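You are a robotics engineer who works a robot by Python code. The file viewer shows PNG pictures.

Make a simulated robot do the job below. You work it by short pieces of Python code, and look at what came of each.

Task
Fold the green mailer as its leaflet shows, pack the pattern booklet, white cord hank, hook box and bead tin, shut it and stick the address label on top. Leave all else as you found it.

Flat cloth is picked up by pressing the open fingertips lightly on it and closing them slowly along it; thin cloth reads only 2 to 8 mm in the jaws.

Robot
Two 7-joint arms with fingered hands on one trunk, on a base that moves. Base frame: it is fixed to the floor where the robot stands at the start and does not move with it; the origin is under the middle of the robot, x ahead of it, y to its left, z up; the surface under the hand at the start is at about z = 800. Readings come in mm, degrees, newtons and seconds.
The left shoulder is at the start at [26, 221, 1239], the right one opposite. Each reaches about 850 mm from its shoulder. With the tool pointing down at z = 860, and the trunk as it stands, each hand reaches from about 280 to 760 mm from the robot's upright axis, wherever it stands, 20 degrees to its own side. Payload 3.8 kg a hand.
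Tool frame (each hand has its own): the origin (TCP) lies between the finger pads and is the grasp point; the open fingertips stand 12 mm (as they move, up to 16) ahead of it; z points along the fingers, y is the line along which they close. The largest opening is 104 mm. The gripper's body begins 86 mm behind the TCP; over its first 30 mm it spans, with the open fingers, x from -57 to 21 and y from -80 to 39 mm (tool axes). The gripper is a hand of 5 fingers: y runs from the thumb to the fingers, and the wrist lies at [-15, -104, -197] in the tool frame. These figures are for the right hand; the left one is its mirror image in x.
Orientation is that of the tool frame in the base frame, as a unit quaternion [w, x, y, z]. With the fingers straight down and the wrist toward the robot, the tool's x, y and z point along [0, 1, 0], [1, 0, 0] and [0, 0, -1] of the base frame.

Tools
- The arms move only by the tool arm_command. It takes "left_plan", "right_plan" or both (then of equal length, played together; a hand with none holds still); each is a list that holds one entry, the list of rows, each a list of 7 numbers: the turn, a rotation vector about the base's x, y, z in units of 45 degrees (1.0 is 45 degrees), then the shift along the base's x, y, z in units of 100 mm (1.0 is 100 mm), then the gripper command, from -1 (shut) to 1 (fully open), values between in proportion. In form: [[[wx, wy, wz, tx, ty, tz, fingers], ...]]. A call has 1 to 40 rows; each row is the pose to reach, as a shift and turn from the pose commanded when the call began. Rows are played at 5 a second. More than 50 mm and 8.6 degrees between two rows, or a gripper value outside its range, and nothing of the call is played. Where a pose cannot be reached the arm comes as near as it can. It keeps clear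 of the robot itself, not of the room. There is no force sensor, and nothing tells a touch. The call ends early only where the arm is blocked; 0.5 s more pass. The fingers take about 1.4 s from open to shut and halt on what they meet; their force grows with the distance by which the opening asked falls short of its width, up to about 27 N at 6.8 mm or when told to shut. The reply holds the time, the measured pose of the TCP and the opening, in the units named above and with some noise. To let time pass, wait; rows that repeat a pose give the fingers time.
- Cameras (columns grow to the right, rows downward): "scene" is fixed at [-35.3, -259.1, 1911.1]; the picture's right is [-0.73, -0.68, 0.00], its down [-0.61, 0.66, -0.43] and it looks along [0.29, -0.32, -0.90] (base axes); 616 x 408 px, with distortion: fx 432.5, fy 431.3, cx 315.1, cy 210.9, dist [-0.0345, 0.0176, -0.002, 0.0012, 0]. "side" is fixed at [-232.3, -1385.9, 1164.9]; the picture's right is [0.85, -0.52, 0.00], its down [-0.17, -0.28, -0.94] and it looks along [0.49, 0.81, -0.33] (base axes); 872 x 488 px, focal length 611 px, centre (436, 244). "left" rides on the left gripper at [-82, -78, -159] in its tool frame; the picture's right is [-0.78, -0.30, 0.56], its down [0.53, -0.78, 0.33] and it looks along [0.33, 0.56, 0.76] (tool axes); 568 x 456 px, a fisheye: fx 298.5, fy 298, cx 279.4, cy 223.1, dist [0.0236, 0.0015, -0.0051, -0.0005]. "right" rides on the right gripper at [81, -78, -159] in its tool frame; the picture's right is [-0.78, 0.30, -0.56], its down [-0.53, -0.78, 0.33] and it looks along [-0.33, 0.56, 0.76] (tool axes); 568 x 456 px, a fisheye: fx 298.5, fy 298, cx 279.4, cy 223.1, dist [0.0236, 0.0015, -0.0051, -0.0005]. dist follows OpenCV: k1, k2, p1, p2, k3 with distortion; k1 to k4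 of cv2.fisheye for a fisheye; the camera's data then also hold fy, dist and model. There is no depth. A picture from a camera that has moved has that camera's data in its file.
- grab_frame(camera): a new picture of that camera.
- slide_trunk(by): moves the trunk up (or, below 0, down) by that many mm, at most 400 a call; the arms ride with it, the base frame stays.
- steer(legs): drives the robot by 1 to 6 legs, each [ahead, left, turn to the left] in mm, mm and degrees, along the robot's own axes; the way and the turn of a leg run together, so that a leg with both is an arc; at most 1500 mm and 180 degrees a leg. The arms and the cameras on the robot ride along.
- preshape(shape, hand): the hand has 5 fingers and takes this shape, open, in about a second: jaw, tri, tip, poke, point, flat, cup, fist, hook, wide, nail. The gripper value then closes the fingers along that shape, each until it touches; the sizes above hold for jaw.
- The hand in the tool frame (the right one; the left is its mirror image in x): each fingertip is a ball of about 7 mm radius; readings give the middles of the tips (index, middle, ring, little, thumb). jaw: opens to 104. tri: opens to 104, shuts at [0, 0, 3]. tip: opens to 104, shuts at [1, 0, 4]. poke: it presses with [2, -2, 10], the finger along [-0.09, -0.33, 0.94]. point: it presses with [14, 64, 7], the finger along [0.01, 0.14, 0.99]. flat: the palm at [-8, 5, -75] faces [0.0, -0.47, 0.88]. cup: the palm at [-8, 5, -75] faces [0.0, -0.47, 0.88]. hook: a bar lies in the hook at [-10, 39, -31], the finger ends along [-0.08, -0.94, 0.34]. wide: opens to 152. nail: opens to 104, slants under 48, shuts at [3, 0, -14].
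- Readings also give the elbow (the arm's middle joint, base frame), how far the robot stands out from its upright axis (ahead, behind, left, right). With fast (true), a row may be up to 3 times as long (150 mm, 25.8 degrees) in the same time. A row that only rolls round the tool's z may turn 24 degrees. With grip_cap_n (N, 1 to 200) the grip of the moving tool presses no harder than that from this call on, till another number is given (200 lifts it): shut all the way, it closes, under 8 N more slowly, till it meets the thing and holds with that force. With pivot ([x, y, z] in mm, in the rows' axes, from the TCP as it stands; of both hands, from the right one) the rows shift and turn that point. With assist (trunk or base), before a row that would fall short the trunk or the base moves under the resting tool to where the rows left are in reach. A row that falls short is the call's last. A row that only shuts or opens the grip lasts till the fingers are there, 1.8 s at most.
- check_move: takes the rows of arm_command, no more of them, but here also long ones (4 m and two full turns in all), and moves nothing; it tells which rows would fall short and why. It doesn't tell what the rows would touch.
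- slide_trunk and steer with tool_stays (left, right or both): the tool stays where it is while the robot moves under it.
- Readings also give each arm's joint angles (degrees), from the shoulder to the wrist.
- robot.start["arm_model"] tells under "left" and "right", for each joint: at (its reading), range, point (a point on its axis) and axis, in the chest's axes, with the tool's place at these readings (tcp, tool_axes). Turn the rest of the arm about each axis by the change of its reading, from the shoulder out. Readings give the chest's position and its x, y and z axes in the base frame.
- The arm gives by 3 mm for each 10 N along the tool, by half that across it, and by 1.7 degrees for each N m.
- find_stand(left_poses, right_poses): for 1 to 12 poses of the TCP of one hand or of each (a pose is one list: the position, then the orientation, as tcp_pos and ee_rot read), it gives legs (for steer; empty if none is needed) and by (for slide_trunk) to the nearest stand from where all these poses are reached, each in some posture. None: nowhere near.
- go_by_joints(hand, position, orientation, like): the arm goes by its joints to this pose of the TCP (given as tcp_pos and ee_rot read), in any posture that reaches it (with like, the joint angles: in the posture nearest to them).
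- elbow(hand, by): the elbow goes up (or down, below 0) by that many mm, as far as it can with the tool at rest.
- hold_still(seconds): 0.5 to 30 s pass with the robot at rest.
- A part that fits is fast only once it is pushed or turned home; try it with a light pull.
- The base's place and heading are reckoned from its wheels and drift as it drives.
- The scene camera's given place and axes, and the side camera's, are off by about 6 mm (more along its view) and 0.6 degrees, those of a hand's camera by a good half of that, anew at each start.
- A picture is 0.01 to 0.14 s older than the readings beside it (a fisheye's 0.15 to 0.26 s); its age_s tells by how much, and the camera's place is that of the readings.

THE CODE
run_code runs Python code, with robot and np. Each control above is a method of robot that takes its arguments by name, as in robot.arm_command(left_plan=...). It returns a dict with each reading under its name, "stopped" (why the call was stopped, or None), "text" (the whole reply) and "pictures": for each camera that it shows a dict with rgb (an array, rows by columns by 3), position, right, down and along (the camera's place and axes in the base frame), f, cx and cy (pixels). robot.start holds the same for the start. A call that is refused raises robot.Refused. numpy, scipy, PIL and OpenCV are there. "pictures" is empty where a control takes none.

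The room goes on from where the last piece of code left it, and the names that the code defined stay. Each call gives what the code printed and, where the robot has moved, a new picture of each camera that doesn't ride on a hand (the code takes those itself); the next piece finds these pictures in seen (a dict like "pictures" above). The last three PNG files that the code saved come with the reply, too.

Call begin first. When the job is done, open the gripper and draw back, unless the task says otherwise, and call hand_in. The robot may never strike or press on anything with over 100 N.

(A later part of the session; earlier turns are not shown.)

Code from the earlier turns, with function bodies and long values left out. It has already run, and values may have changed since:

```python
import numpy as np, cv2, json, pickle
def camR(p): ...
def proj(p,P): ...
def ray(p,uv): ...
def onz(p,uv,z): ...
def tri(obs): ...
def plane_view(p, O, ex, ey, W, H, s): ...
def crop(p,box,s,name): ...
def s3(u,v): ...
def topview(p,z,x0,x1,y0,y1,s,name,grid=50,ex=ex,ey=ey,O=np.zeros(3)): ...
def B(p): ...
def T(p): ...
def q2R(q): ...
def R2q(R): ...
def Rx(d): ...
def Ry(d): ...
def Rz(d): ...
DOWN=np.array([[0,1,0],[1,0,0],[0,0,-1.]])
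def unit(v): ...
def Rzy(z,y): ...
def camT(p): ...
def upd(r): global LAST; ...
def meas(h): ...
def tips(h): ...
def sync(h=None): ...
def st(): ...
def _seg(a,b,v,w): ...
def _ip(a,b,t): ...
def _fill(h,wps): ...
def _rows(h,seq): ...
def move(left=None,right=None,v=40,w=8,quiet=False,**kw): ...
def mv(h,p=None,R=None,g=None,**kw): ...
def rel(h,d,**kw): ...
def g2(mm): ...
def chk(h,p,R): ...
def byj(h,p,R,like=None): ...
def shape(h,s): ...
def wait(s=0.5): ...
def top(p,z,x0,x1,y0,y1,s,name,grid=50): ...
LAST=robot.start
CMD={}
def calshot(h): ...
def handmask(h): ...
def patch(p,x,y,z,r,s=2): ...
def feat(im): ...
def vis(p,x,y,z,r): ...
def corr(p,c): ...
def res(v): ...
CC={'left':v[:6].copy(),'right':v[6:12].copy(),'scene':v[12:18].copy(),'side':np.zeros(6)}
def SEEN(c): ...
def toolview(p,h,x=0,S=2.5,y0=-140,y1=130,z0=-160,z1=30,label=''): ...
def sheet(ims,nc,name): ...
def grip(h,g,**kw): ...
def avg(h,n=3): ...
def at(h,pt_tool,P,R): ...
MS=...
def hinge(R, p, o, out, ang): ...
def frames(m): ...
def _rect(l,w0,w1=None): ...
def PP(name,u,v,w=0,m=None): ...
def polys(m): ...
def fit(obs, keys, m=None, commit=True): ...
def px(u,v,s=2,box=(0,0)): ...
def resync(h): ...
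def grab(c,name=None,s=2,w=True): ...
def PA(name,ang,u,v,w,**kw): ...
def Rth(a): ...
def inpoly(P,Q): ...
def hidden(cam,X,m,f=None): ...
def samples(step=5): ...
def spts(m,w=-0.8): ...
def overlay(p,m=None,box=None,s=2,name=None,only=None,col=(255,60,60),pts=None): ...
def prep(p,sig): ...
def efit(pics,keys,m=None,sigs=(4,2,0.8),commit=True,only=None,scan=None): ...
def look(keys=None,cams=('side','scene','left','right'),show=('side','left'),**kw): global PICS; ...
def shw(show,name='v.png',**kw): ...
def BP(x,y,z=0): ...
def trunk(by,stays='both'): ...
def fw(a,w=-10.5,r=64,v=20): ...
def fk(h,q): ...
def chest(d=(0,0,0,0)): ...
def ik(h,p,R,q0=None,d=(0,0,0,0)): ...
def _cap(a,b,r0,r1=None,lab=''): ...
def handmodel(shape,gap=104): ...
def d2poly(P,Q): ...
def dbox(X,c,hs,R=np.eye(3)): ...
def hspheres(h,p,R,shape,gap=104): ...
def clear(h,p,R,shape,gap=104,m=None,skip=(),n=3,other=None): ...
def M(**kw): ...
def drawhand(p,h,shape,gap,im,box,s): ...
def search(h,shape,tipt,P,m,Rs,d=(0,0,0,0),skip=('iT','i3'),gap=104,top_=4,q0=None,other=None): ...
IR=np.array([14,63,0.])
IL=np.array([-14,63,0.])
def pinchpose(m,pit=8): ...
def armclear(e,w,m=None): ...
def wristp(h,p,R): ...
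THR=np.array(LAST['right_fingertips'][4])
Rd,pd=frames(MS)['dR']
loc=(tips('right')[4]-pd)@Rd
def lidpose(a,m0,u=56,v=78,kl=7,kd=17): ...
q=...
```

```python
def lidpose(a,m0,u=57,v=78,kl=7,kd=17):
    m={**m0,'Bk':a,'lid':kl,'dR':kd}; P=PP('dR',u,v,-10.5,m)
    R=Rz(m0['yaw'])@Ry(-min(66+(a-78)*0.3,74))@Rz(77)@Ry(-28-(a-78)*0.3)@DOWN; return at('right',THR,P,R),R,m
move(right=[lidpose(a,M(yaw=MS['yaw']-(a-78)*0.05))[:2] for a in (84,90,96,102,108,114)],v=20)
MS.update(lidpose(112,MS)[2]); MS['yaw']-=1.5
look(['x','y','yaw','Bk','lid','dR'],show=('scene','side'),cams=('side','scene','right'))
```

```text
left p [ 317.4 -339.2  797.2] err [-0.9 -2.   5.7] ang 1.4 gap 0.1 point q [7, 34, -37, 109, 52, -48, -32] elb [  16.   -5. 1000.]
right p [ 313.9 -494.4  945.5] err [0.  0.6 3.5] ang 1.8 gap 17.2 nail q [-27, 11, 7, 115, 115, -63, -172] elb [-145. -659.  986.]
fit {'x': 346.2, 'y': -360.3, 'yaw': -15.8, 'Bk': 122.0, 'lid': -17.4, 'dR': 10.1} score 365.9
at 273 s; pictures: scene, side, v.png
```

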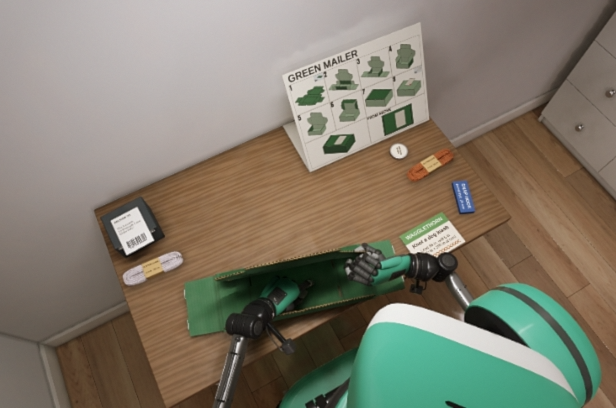

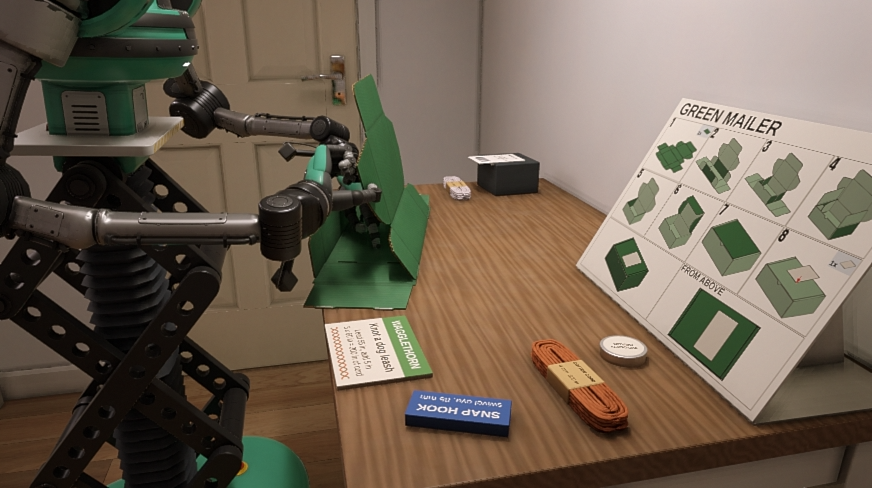

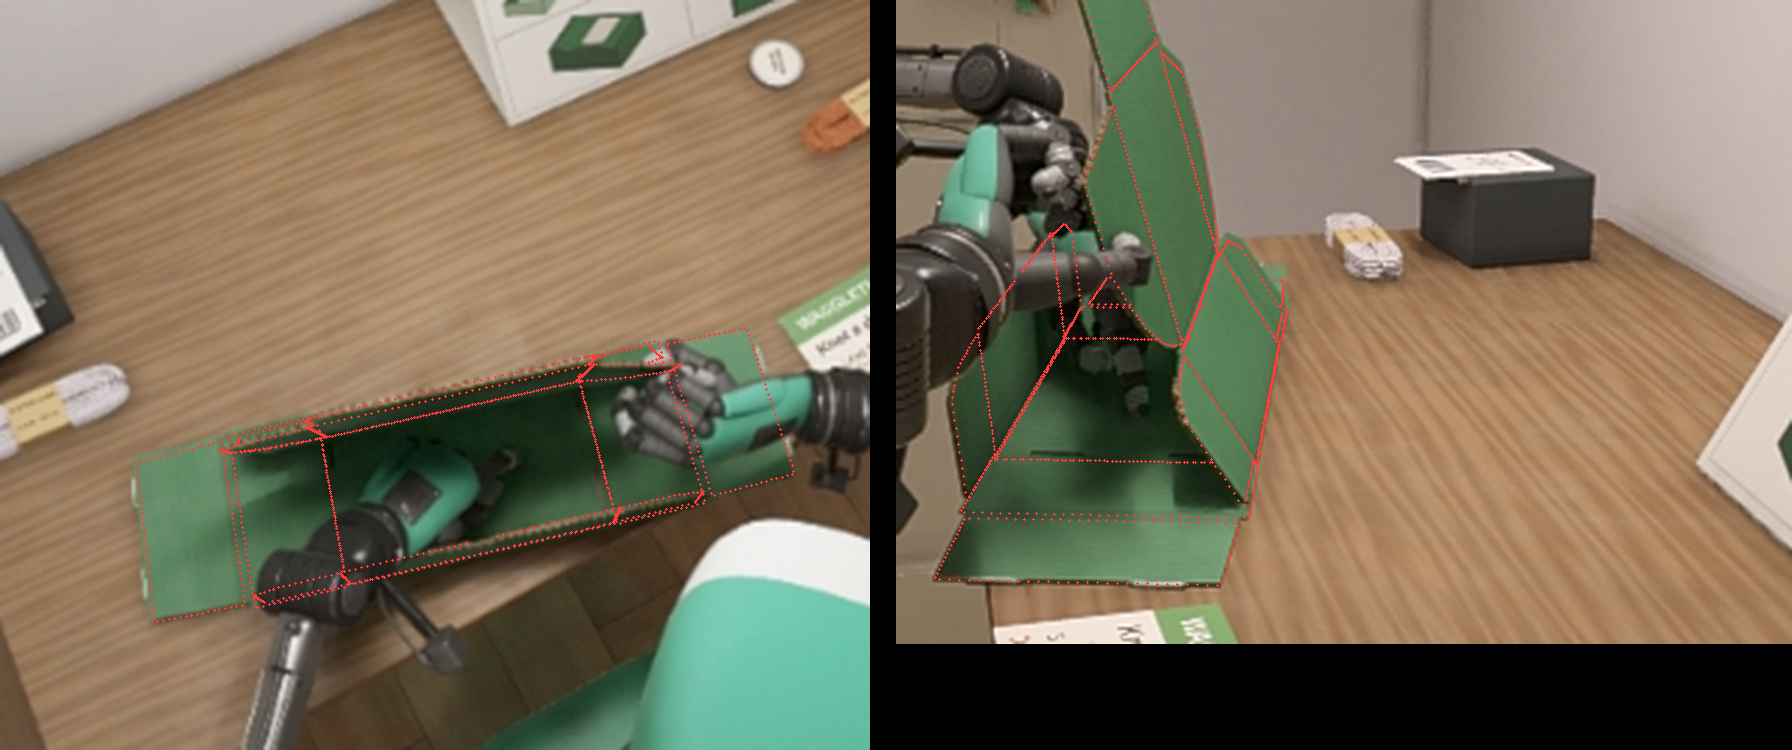

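```python
print(clear('left',*meas('left'),'point',0,None,('iT','i3','i2'),5)); print(clear('right',*meas('right'),'nail',17,None,(),5)); 
X,r,lab=hspheres('right',*meas('right'),'nail',17); Rd,pd=frames(MS)['dR']; print((tips('right')[4]-pd)@Rd)
for k in ('iT','r2','m2'): print(k,((X[lab==k]-pd)@Rd).round())
```

```text
[(1.4, 'table', 'iT'), (5.1, 'F', 't1'), (12.9, 'lid', 'palm'), (13.5, 'base', 't2'), (20.2, 'Bk', 'l1')]
[(-8.2, 'dR', 't3'), (26.2, 'iR', 'cam'), (31.4, 'lid', 'iT'), (45.3, 'table', 'cam'), (53.3, 'tuck', 'r1')]
[53.73367134 75.35050706 -4.3953954 ]
iT [[33. 91. 21.]]
r2 [[ 47. 126.  27.]
 [ 52. 123.  23.]
 [ 56. 120.  19.]
 [ 60. 117.  15.]
 [ 64. 114.  11.]]
m2 [[ 40. 112.  36.]
 [ 45. 108.  31.]
 [ 51. 104.  26.]
 [ 56. 101.  21.]]
at 273 s; pictures: none, as the robot has not moved
```

```python
d=Rz(MS['yaw'])@np.array([-14,0,-8.5]); move(right=[(CMD['right'][0]+d*.5,None),(CMD['right'][0]+d,None)],quiet=True)
MS.update(Bk=131,lid=-25,yaw=-16.5)
look(['x','y','yaw','Bk','lid','dR'],show=('side',),cams=('side','scene','right'))
```

```text
fit {'x': 346.2, 'y': -359.3, 'yaw': -16.0, 'Bk': 130.3, 'lid': -24.7, 'dR': 12.2} score 426.8
at 274 s; pictures: scene, side, v.png
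```

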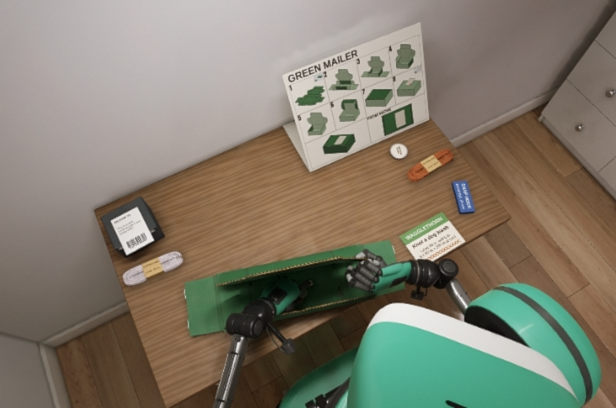

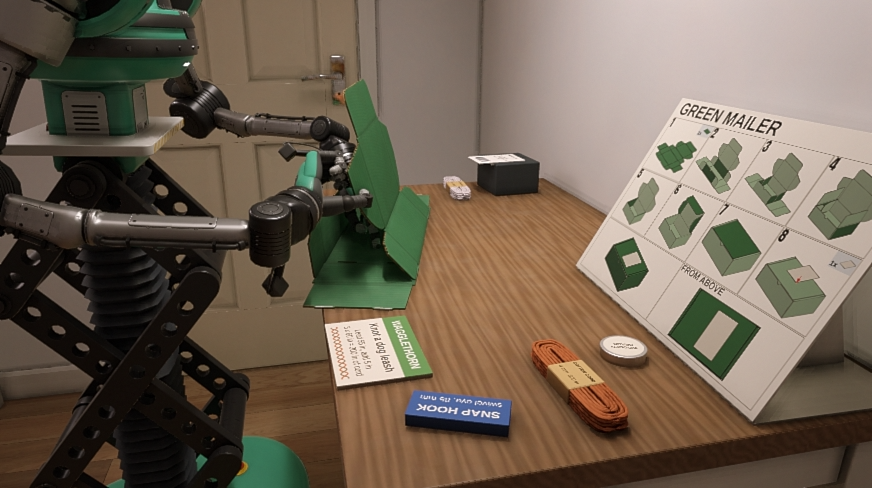

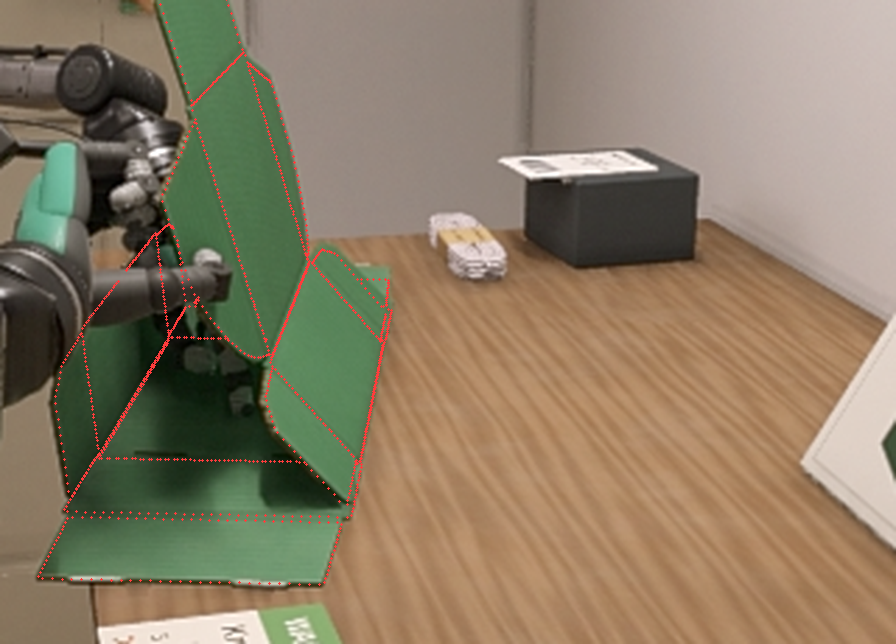

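```python
d=Rz(MS['yaw'])@np.array([-3.5,0,-3]); move(right=[(CMD['right'][0]+d,None)],quiet=True)
def lidpose2(a,kl,roll,u=55,m0=None,th=None):
    m={**MS,'Bk':a,'lid':kl,'dR':8}; P=PP('dR',u,76,-11,m)
    R=Rz(MS['yaw']+3)@Ry(-roll)@Rz(77)@Ry(-33)@DOWN; return at('right',THR if th is None else th,P,R),R
move(right=[lidpose2(118,-14,73),lidpose2(104,-8,72),lidpose2(90,-6,68)],v=20,quiet=True)
T44=np.array([1,-30.,-15])
p,R=lidpose2(86,-6,68,th=T44); move(right=[(p,R,g2(44)),(None,None)],quiet=True)
p,R=lidpose2(86,-6,68,u=105,th=T44); move(right=[(p,R)],v=15,quiet=True)
MS.update(Bk=88,lid=-5,dR=2)
look(['x','y','yaw','Bk','lid','dR','F'],show=('side','right'),cams=('side','scene','right'),scan={'Bk':np.arange(76,100,2),'lid':np.arange(-20,10,2)})
```

```text
fit {'x': 345.4, 'y': -359.2, 'yaw': -15.9, 'Bk': 92.5, 'lid': -11.6, 'dR': 6.8, 'F': 83.8} score 360.3
at 281 s; pictures: scene, side, v.png
```

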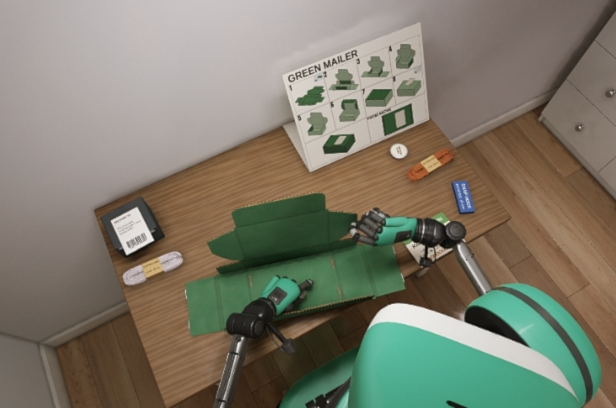

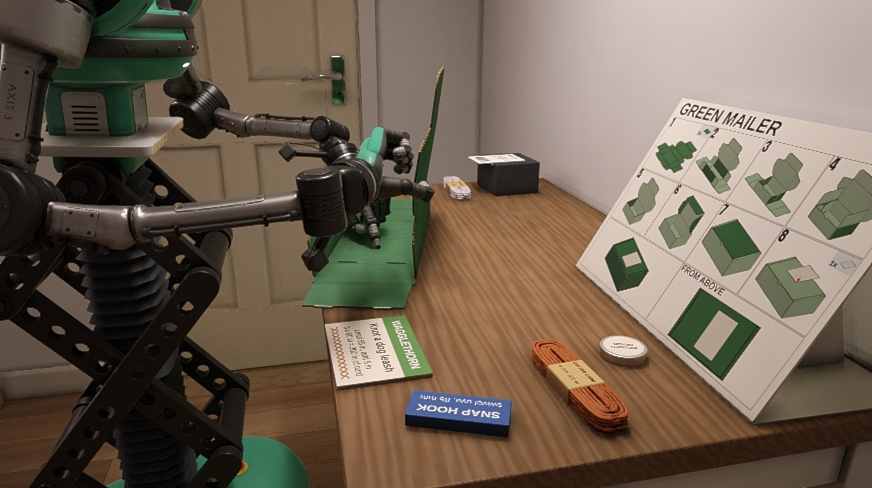

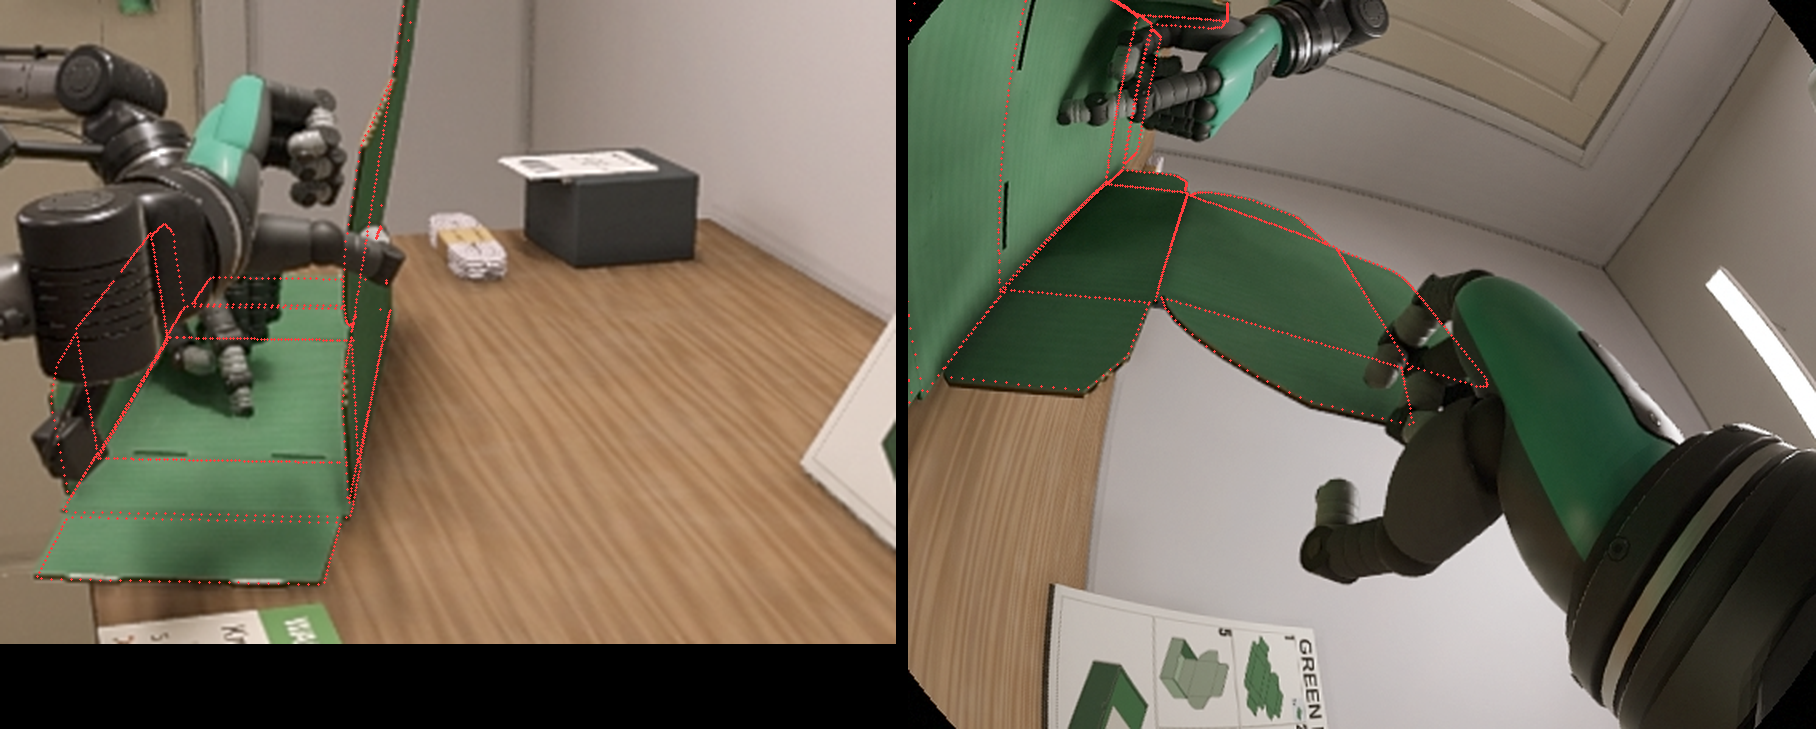

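```python
p,R=CMD['right']
move(right=[(p+[-10,-60,10],R),([340,-660,960],Rz(50)@Ry(-20)@DOWN)],quiet=True); shape('right','point')
RP=Rz(MS['yaw']-84)@Ry(-6)@DOWN; Ph=PP('base',-2,-40,7)
print(clear('left',at('left',IL,Ph,RP),RP,'point',m=M(F=133),skip=('iT','i3'),n=4))
R3=Rz(32)@Ry(-25)@DOWN
def fw(a,w=-10.5,r=64,v=40): return (at('right',IR,PA('F',a,r,v,w),R3),R3)
for a in (70,100,133): print(fw(a)[0].round(),clear('right',*fw(a),'point',m=M(F=max(a,84)),skip=('iT','i3'),other=('left',at('left',IL,Ph,RP),RP,'point')),[np.round(x) for x in ik('right',*fw(a),[-25,18,-26,106,-8,-8,13],(0,0,0,50))[:2]])
print([np.round(x) for x in ik('left',at('left',IL,Ph,RP),RP,None,(0,0,0,50))[:2]]); st()
```

```text
[(3.3, 'table', 'iT'), (4.4, 'F', 't1'), (11.7, 'Bk', 'l1'), (11.7, 'lid', 'l1')]
[ 191. -411.  832.] [(10.3, 'eFR', 'l1'), (10.8, 'F', 'l1'), (51.8, 'table', 'iT')] [array([-42.,  22., -26., 123., -13., -12.,  10.]), np.float64(0.0)]
[ 222. -420.  840.] [(4.6, 'F', 'l1'), (4.7, 'eFR', 'l1'), (59.3, 'table', 'iT')] [array([-36.,  25., -26., 123.,  -9., -16.,  11.]), np.float64(0.0)]
[ 256. -429.  828.] [(12.9, 'eFR', 'l1'), (13.1, 'F', 'r1'), (25.0, 'o:i1', 'iT')] [array([-29.,  27., -27., 118.,  -5., -16.,  13.]), np.float64(0.0)]
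[array([ 29.,  23., -45.,  76.,  77., -68., -79.]), np.float64(0.0)]
left p [ 318.3 -339.1  798.3] err [-0.  -1.9  6.8] ang 1.4 gap 0.0 point q [7, 34, -37, 109, 52, -49, -32] elb [  18.   -5. 1000.]
right p [ 339.9 -660.8  960.5] err [-0.1 -0.8  0.5] ang 0.3 gap 0.0 point q [-32, 62, 23, 120, 104, -46, -52] elb [ -79. -857. 1129.]
at 285 s; pictures: scene, side
```

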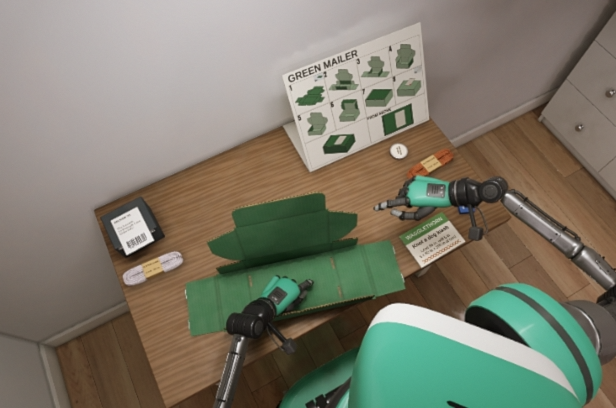

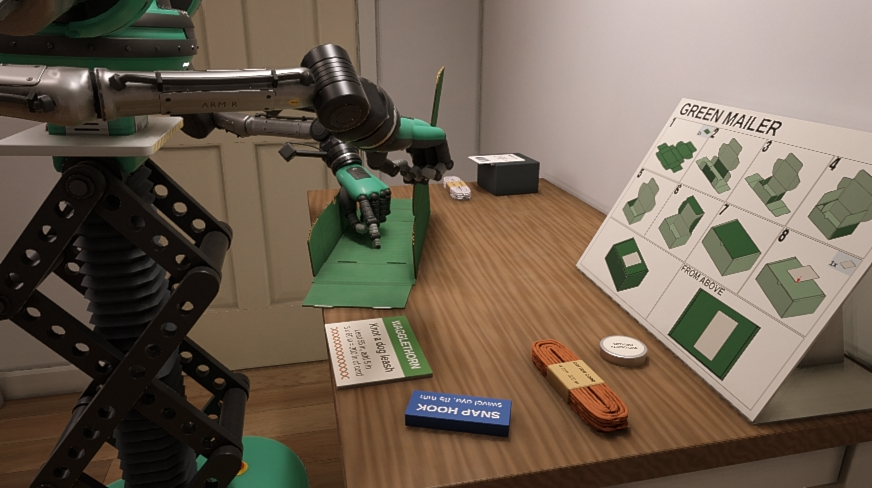

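```python
trunk(60)
p,R=CMD['left']; move(left=[(p+[0,0,22],R),(at('left',IL,Ph+[0,0,12],RP),RP),(at('left',IL,Ph+[0,0,-9],RP),RP)],v=12,quiet=True)
R3=Rz(22)@Ry(-22)@DOWN
pre=[(at('right',IR,[250,-620,930],Rz(40)@Ry(-20)@DOWN),Rz(40)@Ry(-20)@DOWN),(at('right',IR,[190,-520,900],R3),R3),fw(62)]
ok=move(right=pre,quiet=True)
if ok:
    move(right=[fw(a) for a in (75,85,95,105,115,122,128,133)],quiet=True); MS['F']=131
    look(['x','y','yaw','F'],cams=('side','left','scene'),show=('side',))
    move(right=[fw(a) for a in (120,105,90,75,68)],quiet=True)
    look(['x','y','yaw','F','Bk','lid'],scan={'F':np.arange(76,104,2)},show=('side','left'))
st()
```

```text
None [-382.0, 75.0] []
left p [ 317.6 -339.2  797.6] err [-0.7 -2.   6.1] ang 1.4 gap 95.7 point q [6, 31, -40, 97, 56, -42, -41] elb [  14.  -23. 1054.]
right p [ 340.4 -659.8  959. ] err [ 0.4  0.2 -1. ] ang 0.3 gap 0.0 point q [-26, 60, 9, 112, 104, -42, -60] elb [ -76. -848. 1168.]
NOTE None ["right hand out of reach, approached as far as the arm can: row 12 (row 12: the arm would meet the robot's body; short by 25.0 mm and 0.0 degrees)"]
left p [ 356.8 -338.3  798.8] err [-0.3 -0.5  4.1] ang 0.9 gap 95.9 point q [29, 22, -47, 70, 80, -67, -83] elb [ 114.  -64. 1073.]
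right p [ 163.9 -456.3  846.5] err [0. 0. 0.] ang 0.0 gap 0.0 point q [-61, -8, -9, 127, 51, -19, -73] elb [-278. -550. 1152.]
at 292 s; pictures: scene, side
```

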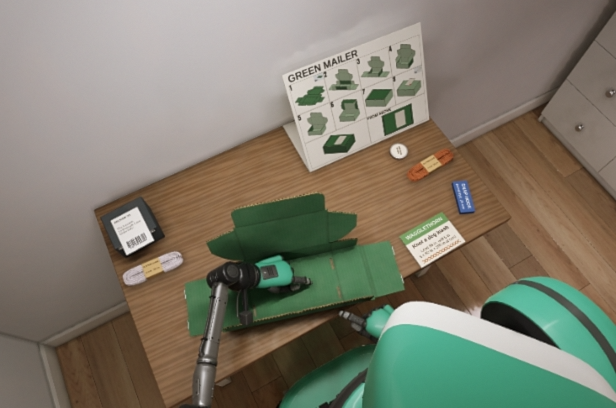

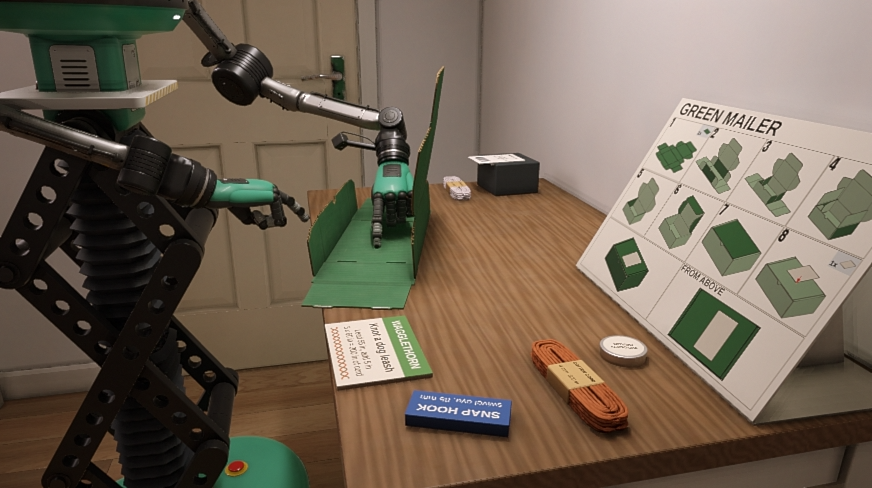

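```python
mv('left',at('left',IL,Ph+[0,0,12],RP),RP,quiet=True)
def drive(a,l=0,t=0,stays='both'):
    kw=dict(tool_stays=stays) if stays else {}
    r=upd(robot.steer(legs=[[a,l,t]],**kw)); print(r['stopped'],T(list(r['robot x, y, heading'][:2])+[0]).round(1),r['robot x, y, heading'][2],[l for l in r['text'].split('\n') if not any(l.startswith(k) for k in ('clock','left_','right_','trunk travel','robot x','stands out','chest ','at '))]); 
    if not stays: sync()
    st()
drive(-60)
trunk(-40)
wait(); PICS={c:grab(c,w=False) for c in ('side','scene','left','right')}
for cs in (('side','scene'),('left',),('right',)): efit([PICS[c] for c in cs],['x','y','yaw','F'],commit=False)
```

```text
None [ -49.7 -375.3    0. ] -18.4 ['cut short: leg 1']
left p [ 357.5 -338.   817.1] err [ 0.5 -0.2  1.4] ang 0.2 gap 0.0 point q [29, 23, -47, 74, 79, -68, -79] elb [ 117.  -60. 1078.]
right p [ 163.1 -456.6  845.5] err [-0.9 -0.3 -1. ] ang 0.1 gap 0.0 point q [-61, -8, -9, 127, 51, -20, -73] elb [-279. -548. 1145.]
None [-378.0, 78.0] ['right hand out of reach, approached as far as the arm can: row 1']
left p [ 358.1 -338.4  818.2] err [ 1.  -0.6  2.5] ang 0.2 gap 0.0 point q [29, 24, -46, 75, 79, -68, -78] elb [ 113.  -58. 1074.]
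right p [ 163.5 -456.2  847.5] err [-0.4  0.1  1. ] ang 0.1 gap 0.0 point q [-61, -9, -9, 128, 50, -20, -73] elb [-279. -547. 1146.]
fit {'x': 347.4, 'y': -357.2, 'yaw': -16.5, 'F': 84.3} score 242.0
fit {'x': 343.4, 'y': -361.0, 'yaw': -16.2, 'F': 85.4} score 224.4
fit {'x': 344.1, 'y': -358.4, 'yaw': -16.6, 'F': 84.1} score 190.1
at 295 s; pictures: scene, side
```

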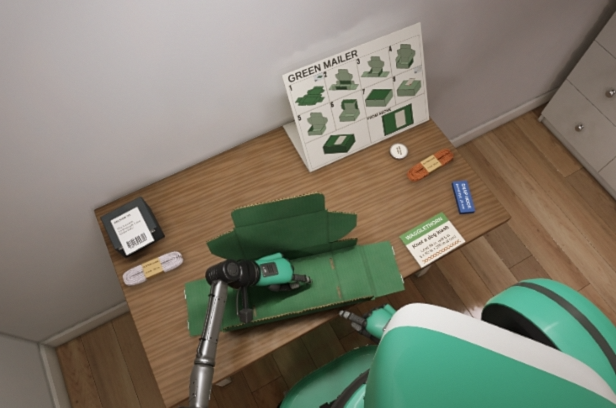

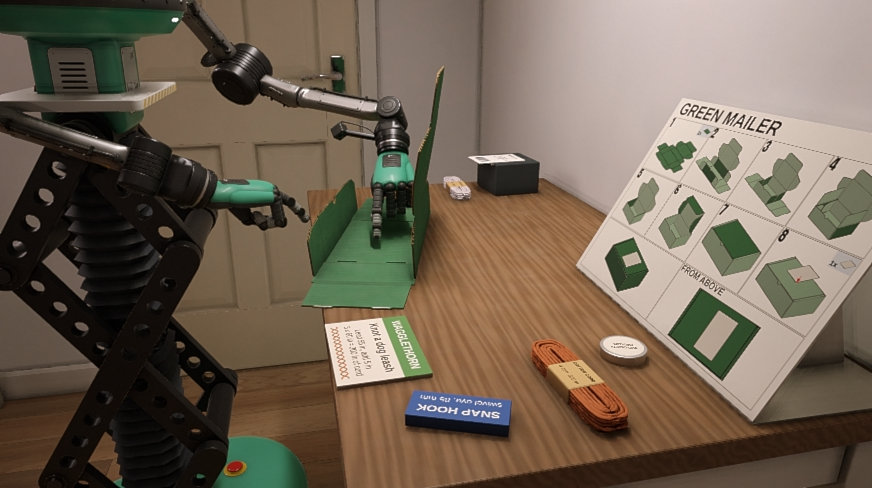

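```python
move(right=[([190,-600,880],Rz(35)@Ry(-12)@DOWN)])
drive(-60)
trunk(-45)
wait(); PICS={c:grab(c,w=False) for c in ('side','scene','left','right')}
for cs in (('side','scene'),('left',),('right',)): efit([PICS[c] for c in cs],['x','y','yaw','F'],commit=False)
```

```text
left p [ 358.  -338.4  818.1] err [ 0.9 -0.7  2.4] ang 0.2 gap 0.0 point q [29, 24, -46, 75, 79, -68, -78] elb [ 112.  -60. 1074.]
right p [ 189.7 -601.6  883.1] err [-0.3 -1.6  3.1] ang 0.4 gap 0.0 point q [-52, 16, 16, 134, 59, -46, -52] elb [-243. -683. 1116.]
None [-113.3 -376.3    0. ] -18.3 []
left p [ 357.  -338.6  817.5] err [-0.1 -0.8  1.8] ang 0.2 gap 0.0 point q [39, 15, -45, 54, 80, -71, -87] elb [  98. -101. 1094.]
right p [ 187.8 -601.3  882. ] err [-2.2 -1.3  2. ] ang 0.5 gap 0.0 point q [-38, 19, 12, 128, 54, -51, -44] elb [-254. -694. 1078.]
None [-333.0, 123.0] []
left p [ 356.4 -338.3  817.8] err [-0.7 -0.6  2.1] ang 0.2 gap 0.0 point q [40, 19, -45, 67, 80, -74, -79] elb [ 101.  -78. 1050.]
right p [ 188.3 -601.8  882.5] err [-1.7 -1.8  2.5] ang 0.4 gap 0.0 point q [-39, 20, 16, 136, 54, -56, -39] elb [-251. -701. 1039.]
fit {'x': 346.6, 'y': -357.3, 'yaw': -15.9, 'F': 87.8} score 253.7
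fit {'x': 346.5, 'y': -362.5, 'yaw': -15.9, 'F': 84.7} score 222.8
fit {'x': 346.3, 'y': -361.8, 'yaw': -16.2, 'F': 84.5} score 202.2
at 300 s; pictures: scene, side
```

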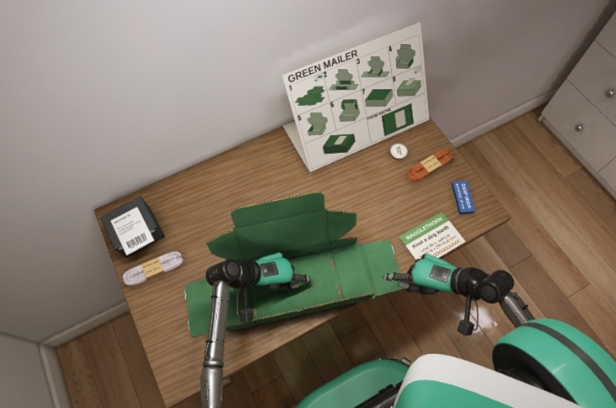

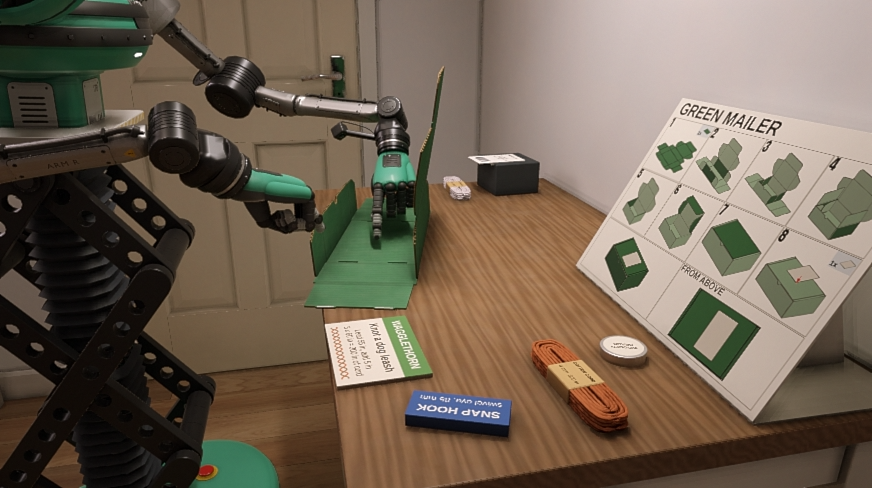

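```python
OFF=np.array([0,-4.,0]); OYAW=0.
def grab(c,name=None,s=2,w=True):
    if w and c in ('left','right'): wait(0.5)
    r=upd(robot.grab_frame(camera=c)); p=corr(camT(r['pictures'][c]),CC[c])
    if c in ('side','scene'):
        o=np.array([380,-365,0.]); p['position']=o+Rz(OYAW)@(p['position']-o)+OFF
        for k in ('right','down','along'): p[k]=Rz(OYAW)@p[k]
    if name: crop(p,(0,0,p['rgb'].shape[1],p['rgb'].shape[0]),s,name)
    return p
MS.update(x=346.4,y=-362,yaw=-16,F=85)
resync('left'); resync('right'); Ph=PP('base',-2,-40,7)
move(left=[(at('left',IL,Ph+[0,0,-9],RP),RP)],v=12,quiet=True)
R3=Rz(12)@Ry(-22)@DOWN
ok=move(right=[(at('right',IR,[185,-540,890],R3),R3),(at('right',IR,[195,-420,875],R3),R3),fw(66)],quiet=True)
if ok:
    move(right=[fw(a) for a in (75,85,95,105,115,122,128,133)],quiet=True); MS['F']=131
    look(['x','y','yaw','F'],cams=('side','left','scene'),show=('side',))
    move(right=[fw(a) for a in (120,105,90,75,68)],quiet=True)
    look(['x','y','yaw','F','Bk','lid'],scan={'F':np.arange(76,104,2)},show=('side','left'))
st()
```

```text
NOTE None ["right hand out of reach, approached as far as the arm can: row 8 (row 8: the arm would meet the robot's body; short by 4.0 mm and 0.0 degrees)"]
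left p [ 358.7 -342.5  799.6] err [ 0.7 -2.   4.9] ang 1.5 gap 0.0 point q [40, 17, -44, 61, 81, -73, -84] elb [ 102.  -90. 1048.]
right p [ 138.9 -450.2  850.9] err [0. 0. 0.] ang 0.0 gap 0.0 point q [-54, 8, -23, 136, -35, -24, 24] elb [-317. -627. 1075.]
at 308 s; pictures: scene, side
```

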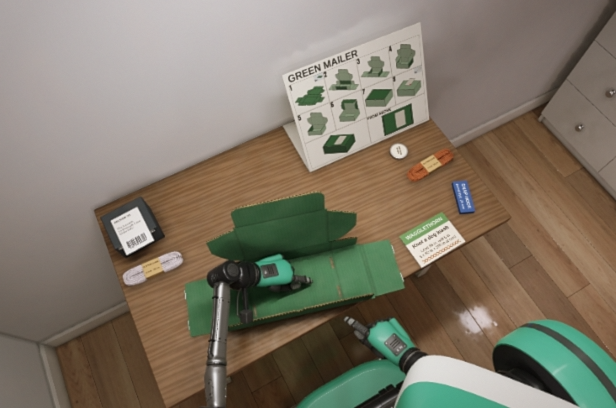

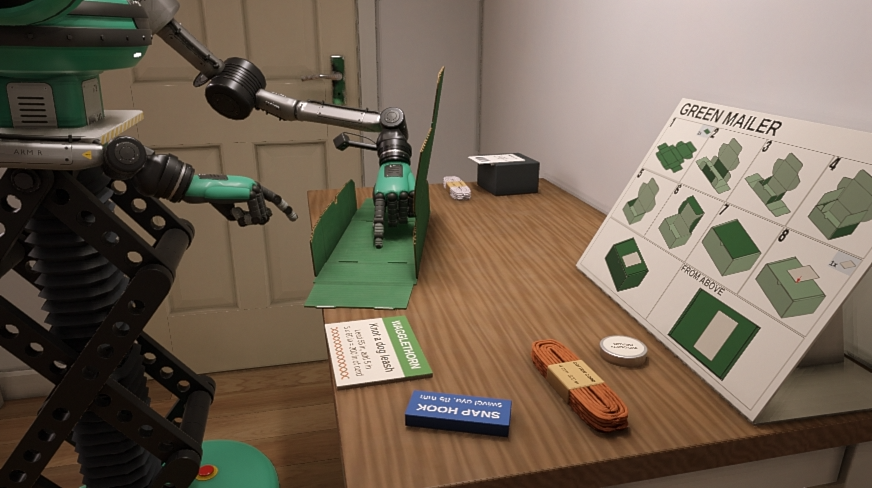

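```python
R3=Rz(15)@Ry(-18)@DOWN
ok=move(right=[fw(72)],quiet=True)
if ok:
    move(right=[fw(a) for a in (78,86,95,105,115,122,128,133)],quiet=True); MS['F']=131
    look(['x','y','yaw','F'],cams=('side','left','scene'),show=('side',))
    move(right=[fw(a) for a in (120,105,90,75)],quiet=True)
    look(['x','y','yaw','F','Bk','lid'],scan={'F':np.arange(76,104,2)},show=('side','left'))
st()
```

```text
fit {'x': 345.5, 'y': -359.6, 'yaw': -15.7, 'F': 136.5} score 415.0
fit {'x': 345.4, 'y': -359.6, 'yaw': -15.8, 'F': 98.5, 'Bk': 91.3, 'lid': -9.5} score 611.3
left p [ 360.3 -340.3  799.1] err [2.3 0.2 4.4] ang 1.3 gap 0.0 point q [40, 17, -44, 62, 81, -73, -83] elb [ 101.  -85. 1048.]
right p [ 185.7 -401.1  842. ] err [ 3.2 -1.6  0.3] ang 0.4 gap 95.9 point q [-33, 12, -33, 129, -32, -41, 27] elb [-239. -639. 1011.]
at 313 s; pictures: scene, side, v.png
```

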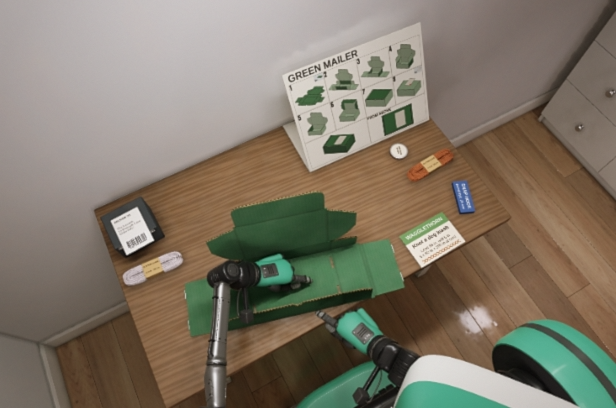

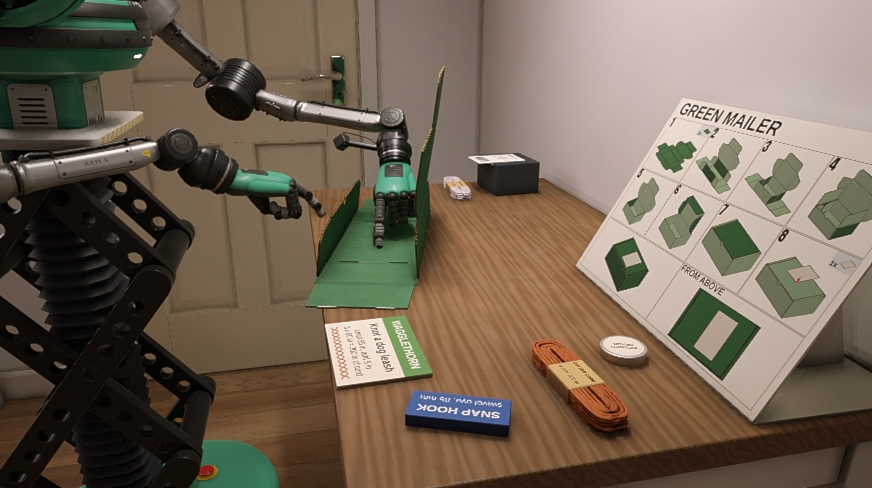

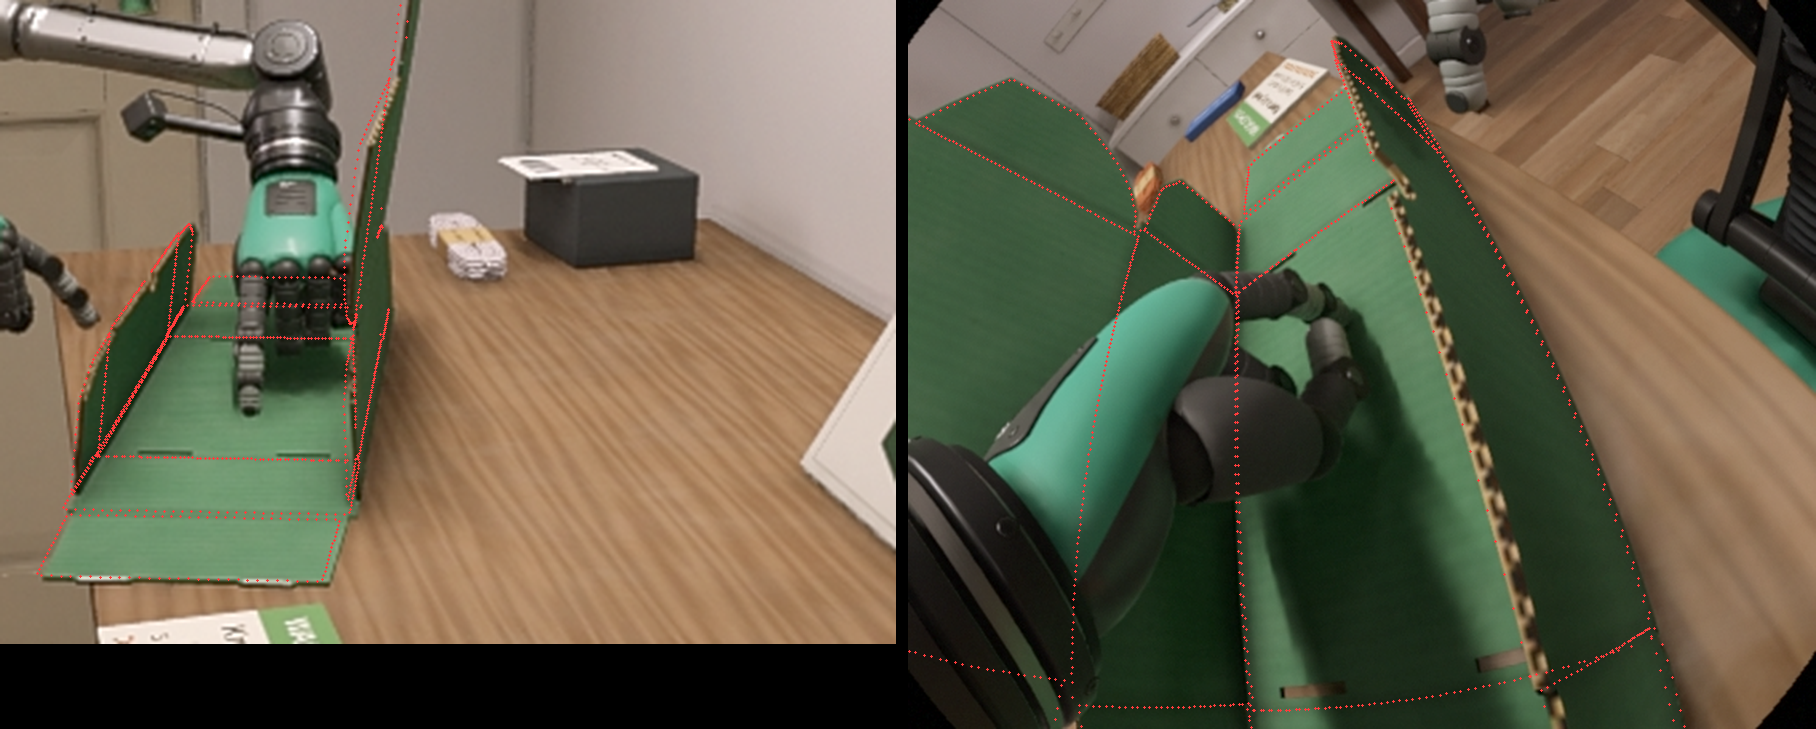

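```python
R4=Rz(5)@Ry(18)@DOWN
def fi(a,up=0,r=66,v=85): return (at('right',IR,PA('F',a,r,v,7.3)+[0,0,up],R4),R4)
oth=('left',*meas('left'),'point')
for a in (108,90,72): print(clear('right',*fi(a),'point',m=M(F=min(a,98.5)),skip=('iT','i3'),other=oth),[np.round(x) for x in ik('right',*fi(a))[:2]])
ok=move(right=[(at('right',IR,PA('F',75,64,60,-10.5)+[0,0,50],R3),R3),fi(110,45),fi(110)],v=25,quiet=True)
if ok:
    move(right=[fi(a) for a in (100,92,84,78,74)],quiet=True); MS['F']=74
    look(['F'],cams=('side','left'),show=('side',))
    move(right=[fi(a) for a in (85,98,106)],quiet=True)
    look(['x','y','yaw','F'],scan={'F':np.arange(80,104,2)},show=('side','left'))
```

```text
[(10.1, 'F', 'tT'), (16.6, 'eFR', 'm1'), (54.7, 'table', 'iT')] [array([ -7., -10., -20., 124., -16., -99.,   6.]), np.float64(0.0)]
[(3.0, 'F', 'i2'), (21.2, 'eFR', 'm1'), (60.7, 'table', 'iT')] [array([ -11.,  -10.,  -23.,  128.,  -18., -100.,    7.]), np.float64(0.0)]
[(7.4, 'F', 'i2'), (24.3, 'eFR', 'm1'), (60.2, 'table', 'iT')] [array([-16., -13., -24., 130., -23., -97.,   4.]), np.float64(0.0)]
fit {'F': 86.0} score 260.9
fit {'x': 346.1, 'y': -362.3, 'yaw': -15.8, 'F': 85.7} score 628.1
at 319 s; pictures: scene, side, v.png
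```

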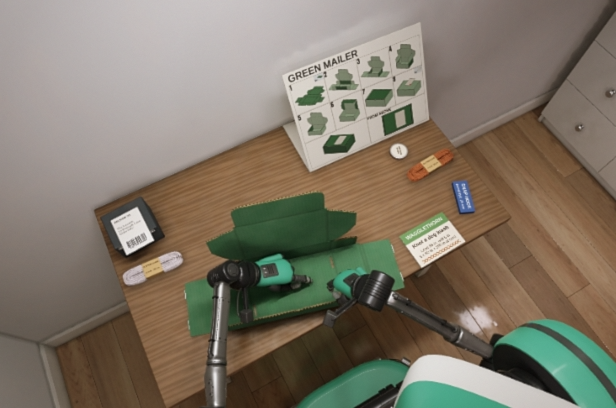

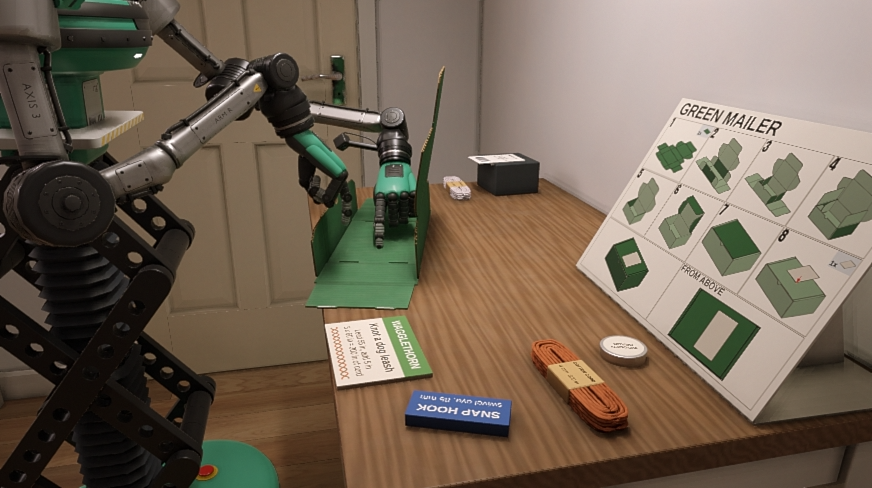

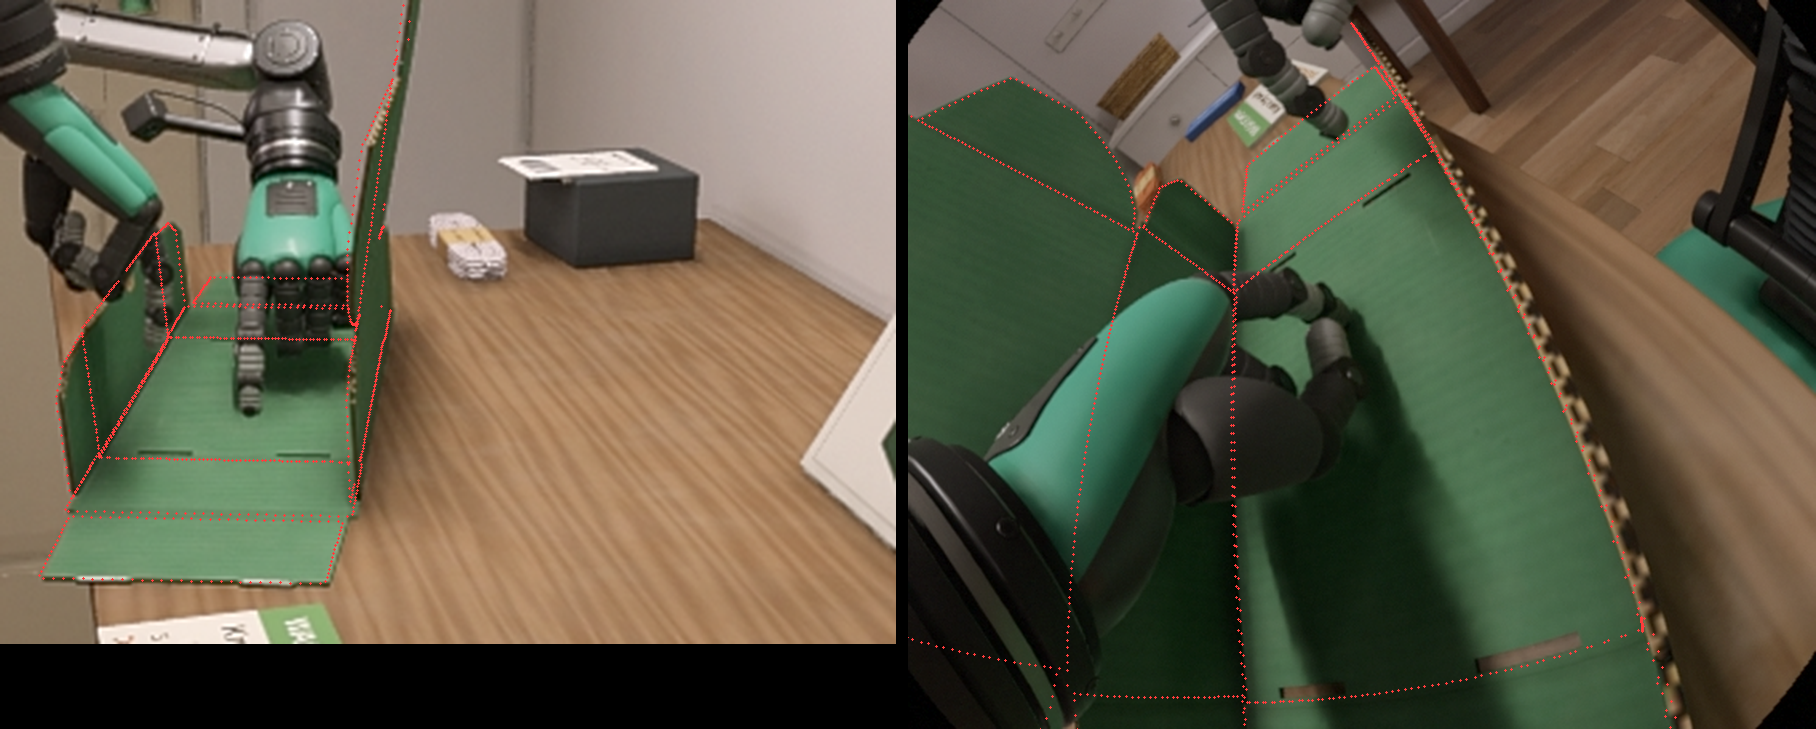

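```python
def fo(a,up=0,r=66,v=60): return (at('right',IR,PA('F',a,r,v,-10.5)+[0,0,up],R4),R4)
R5=Rz(5)@Ry(0)@DOWN
def fo(a,up=0,r=62,v=45): return (at('right',IR,PA('F',a,r,v,-10.5)+[0,0,up],R5),R5)
move(right=[fi(106,40),fo(72,45),fo(72)],v=25,quiet=True)
for a in (94,104):
    move(right=[fo(86),fo(a)],quiet=True); print(tips('right')[0].round(1),PA('F',a,62,45,-10.5).round(1)); MS['F']=a
    look(['F'],cams=('side','left'),show=('left',))
    move(right=[fo(74)],quiet=True)
    look(['F'],cams=('side','left'),scan={'F':np.arange(80,104,2)},show=('left',))
    if MS['F']>88.5: break
```

```text
[ 255.2 -383.3  864.4] [ 255.9 -383.6  864.2]
fit {'F': 95.4} score 247.7
fit {'F': 95.1} score 241.7
at 324 s; pictures: scene, side, v.png
```

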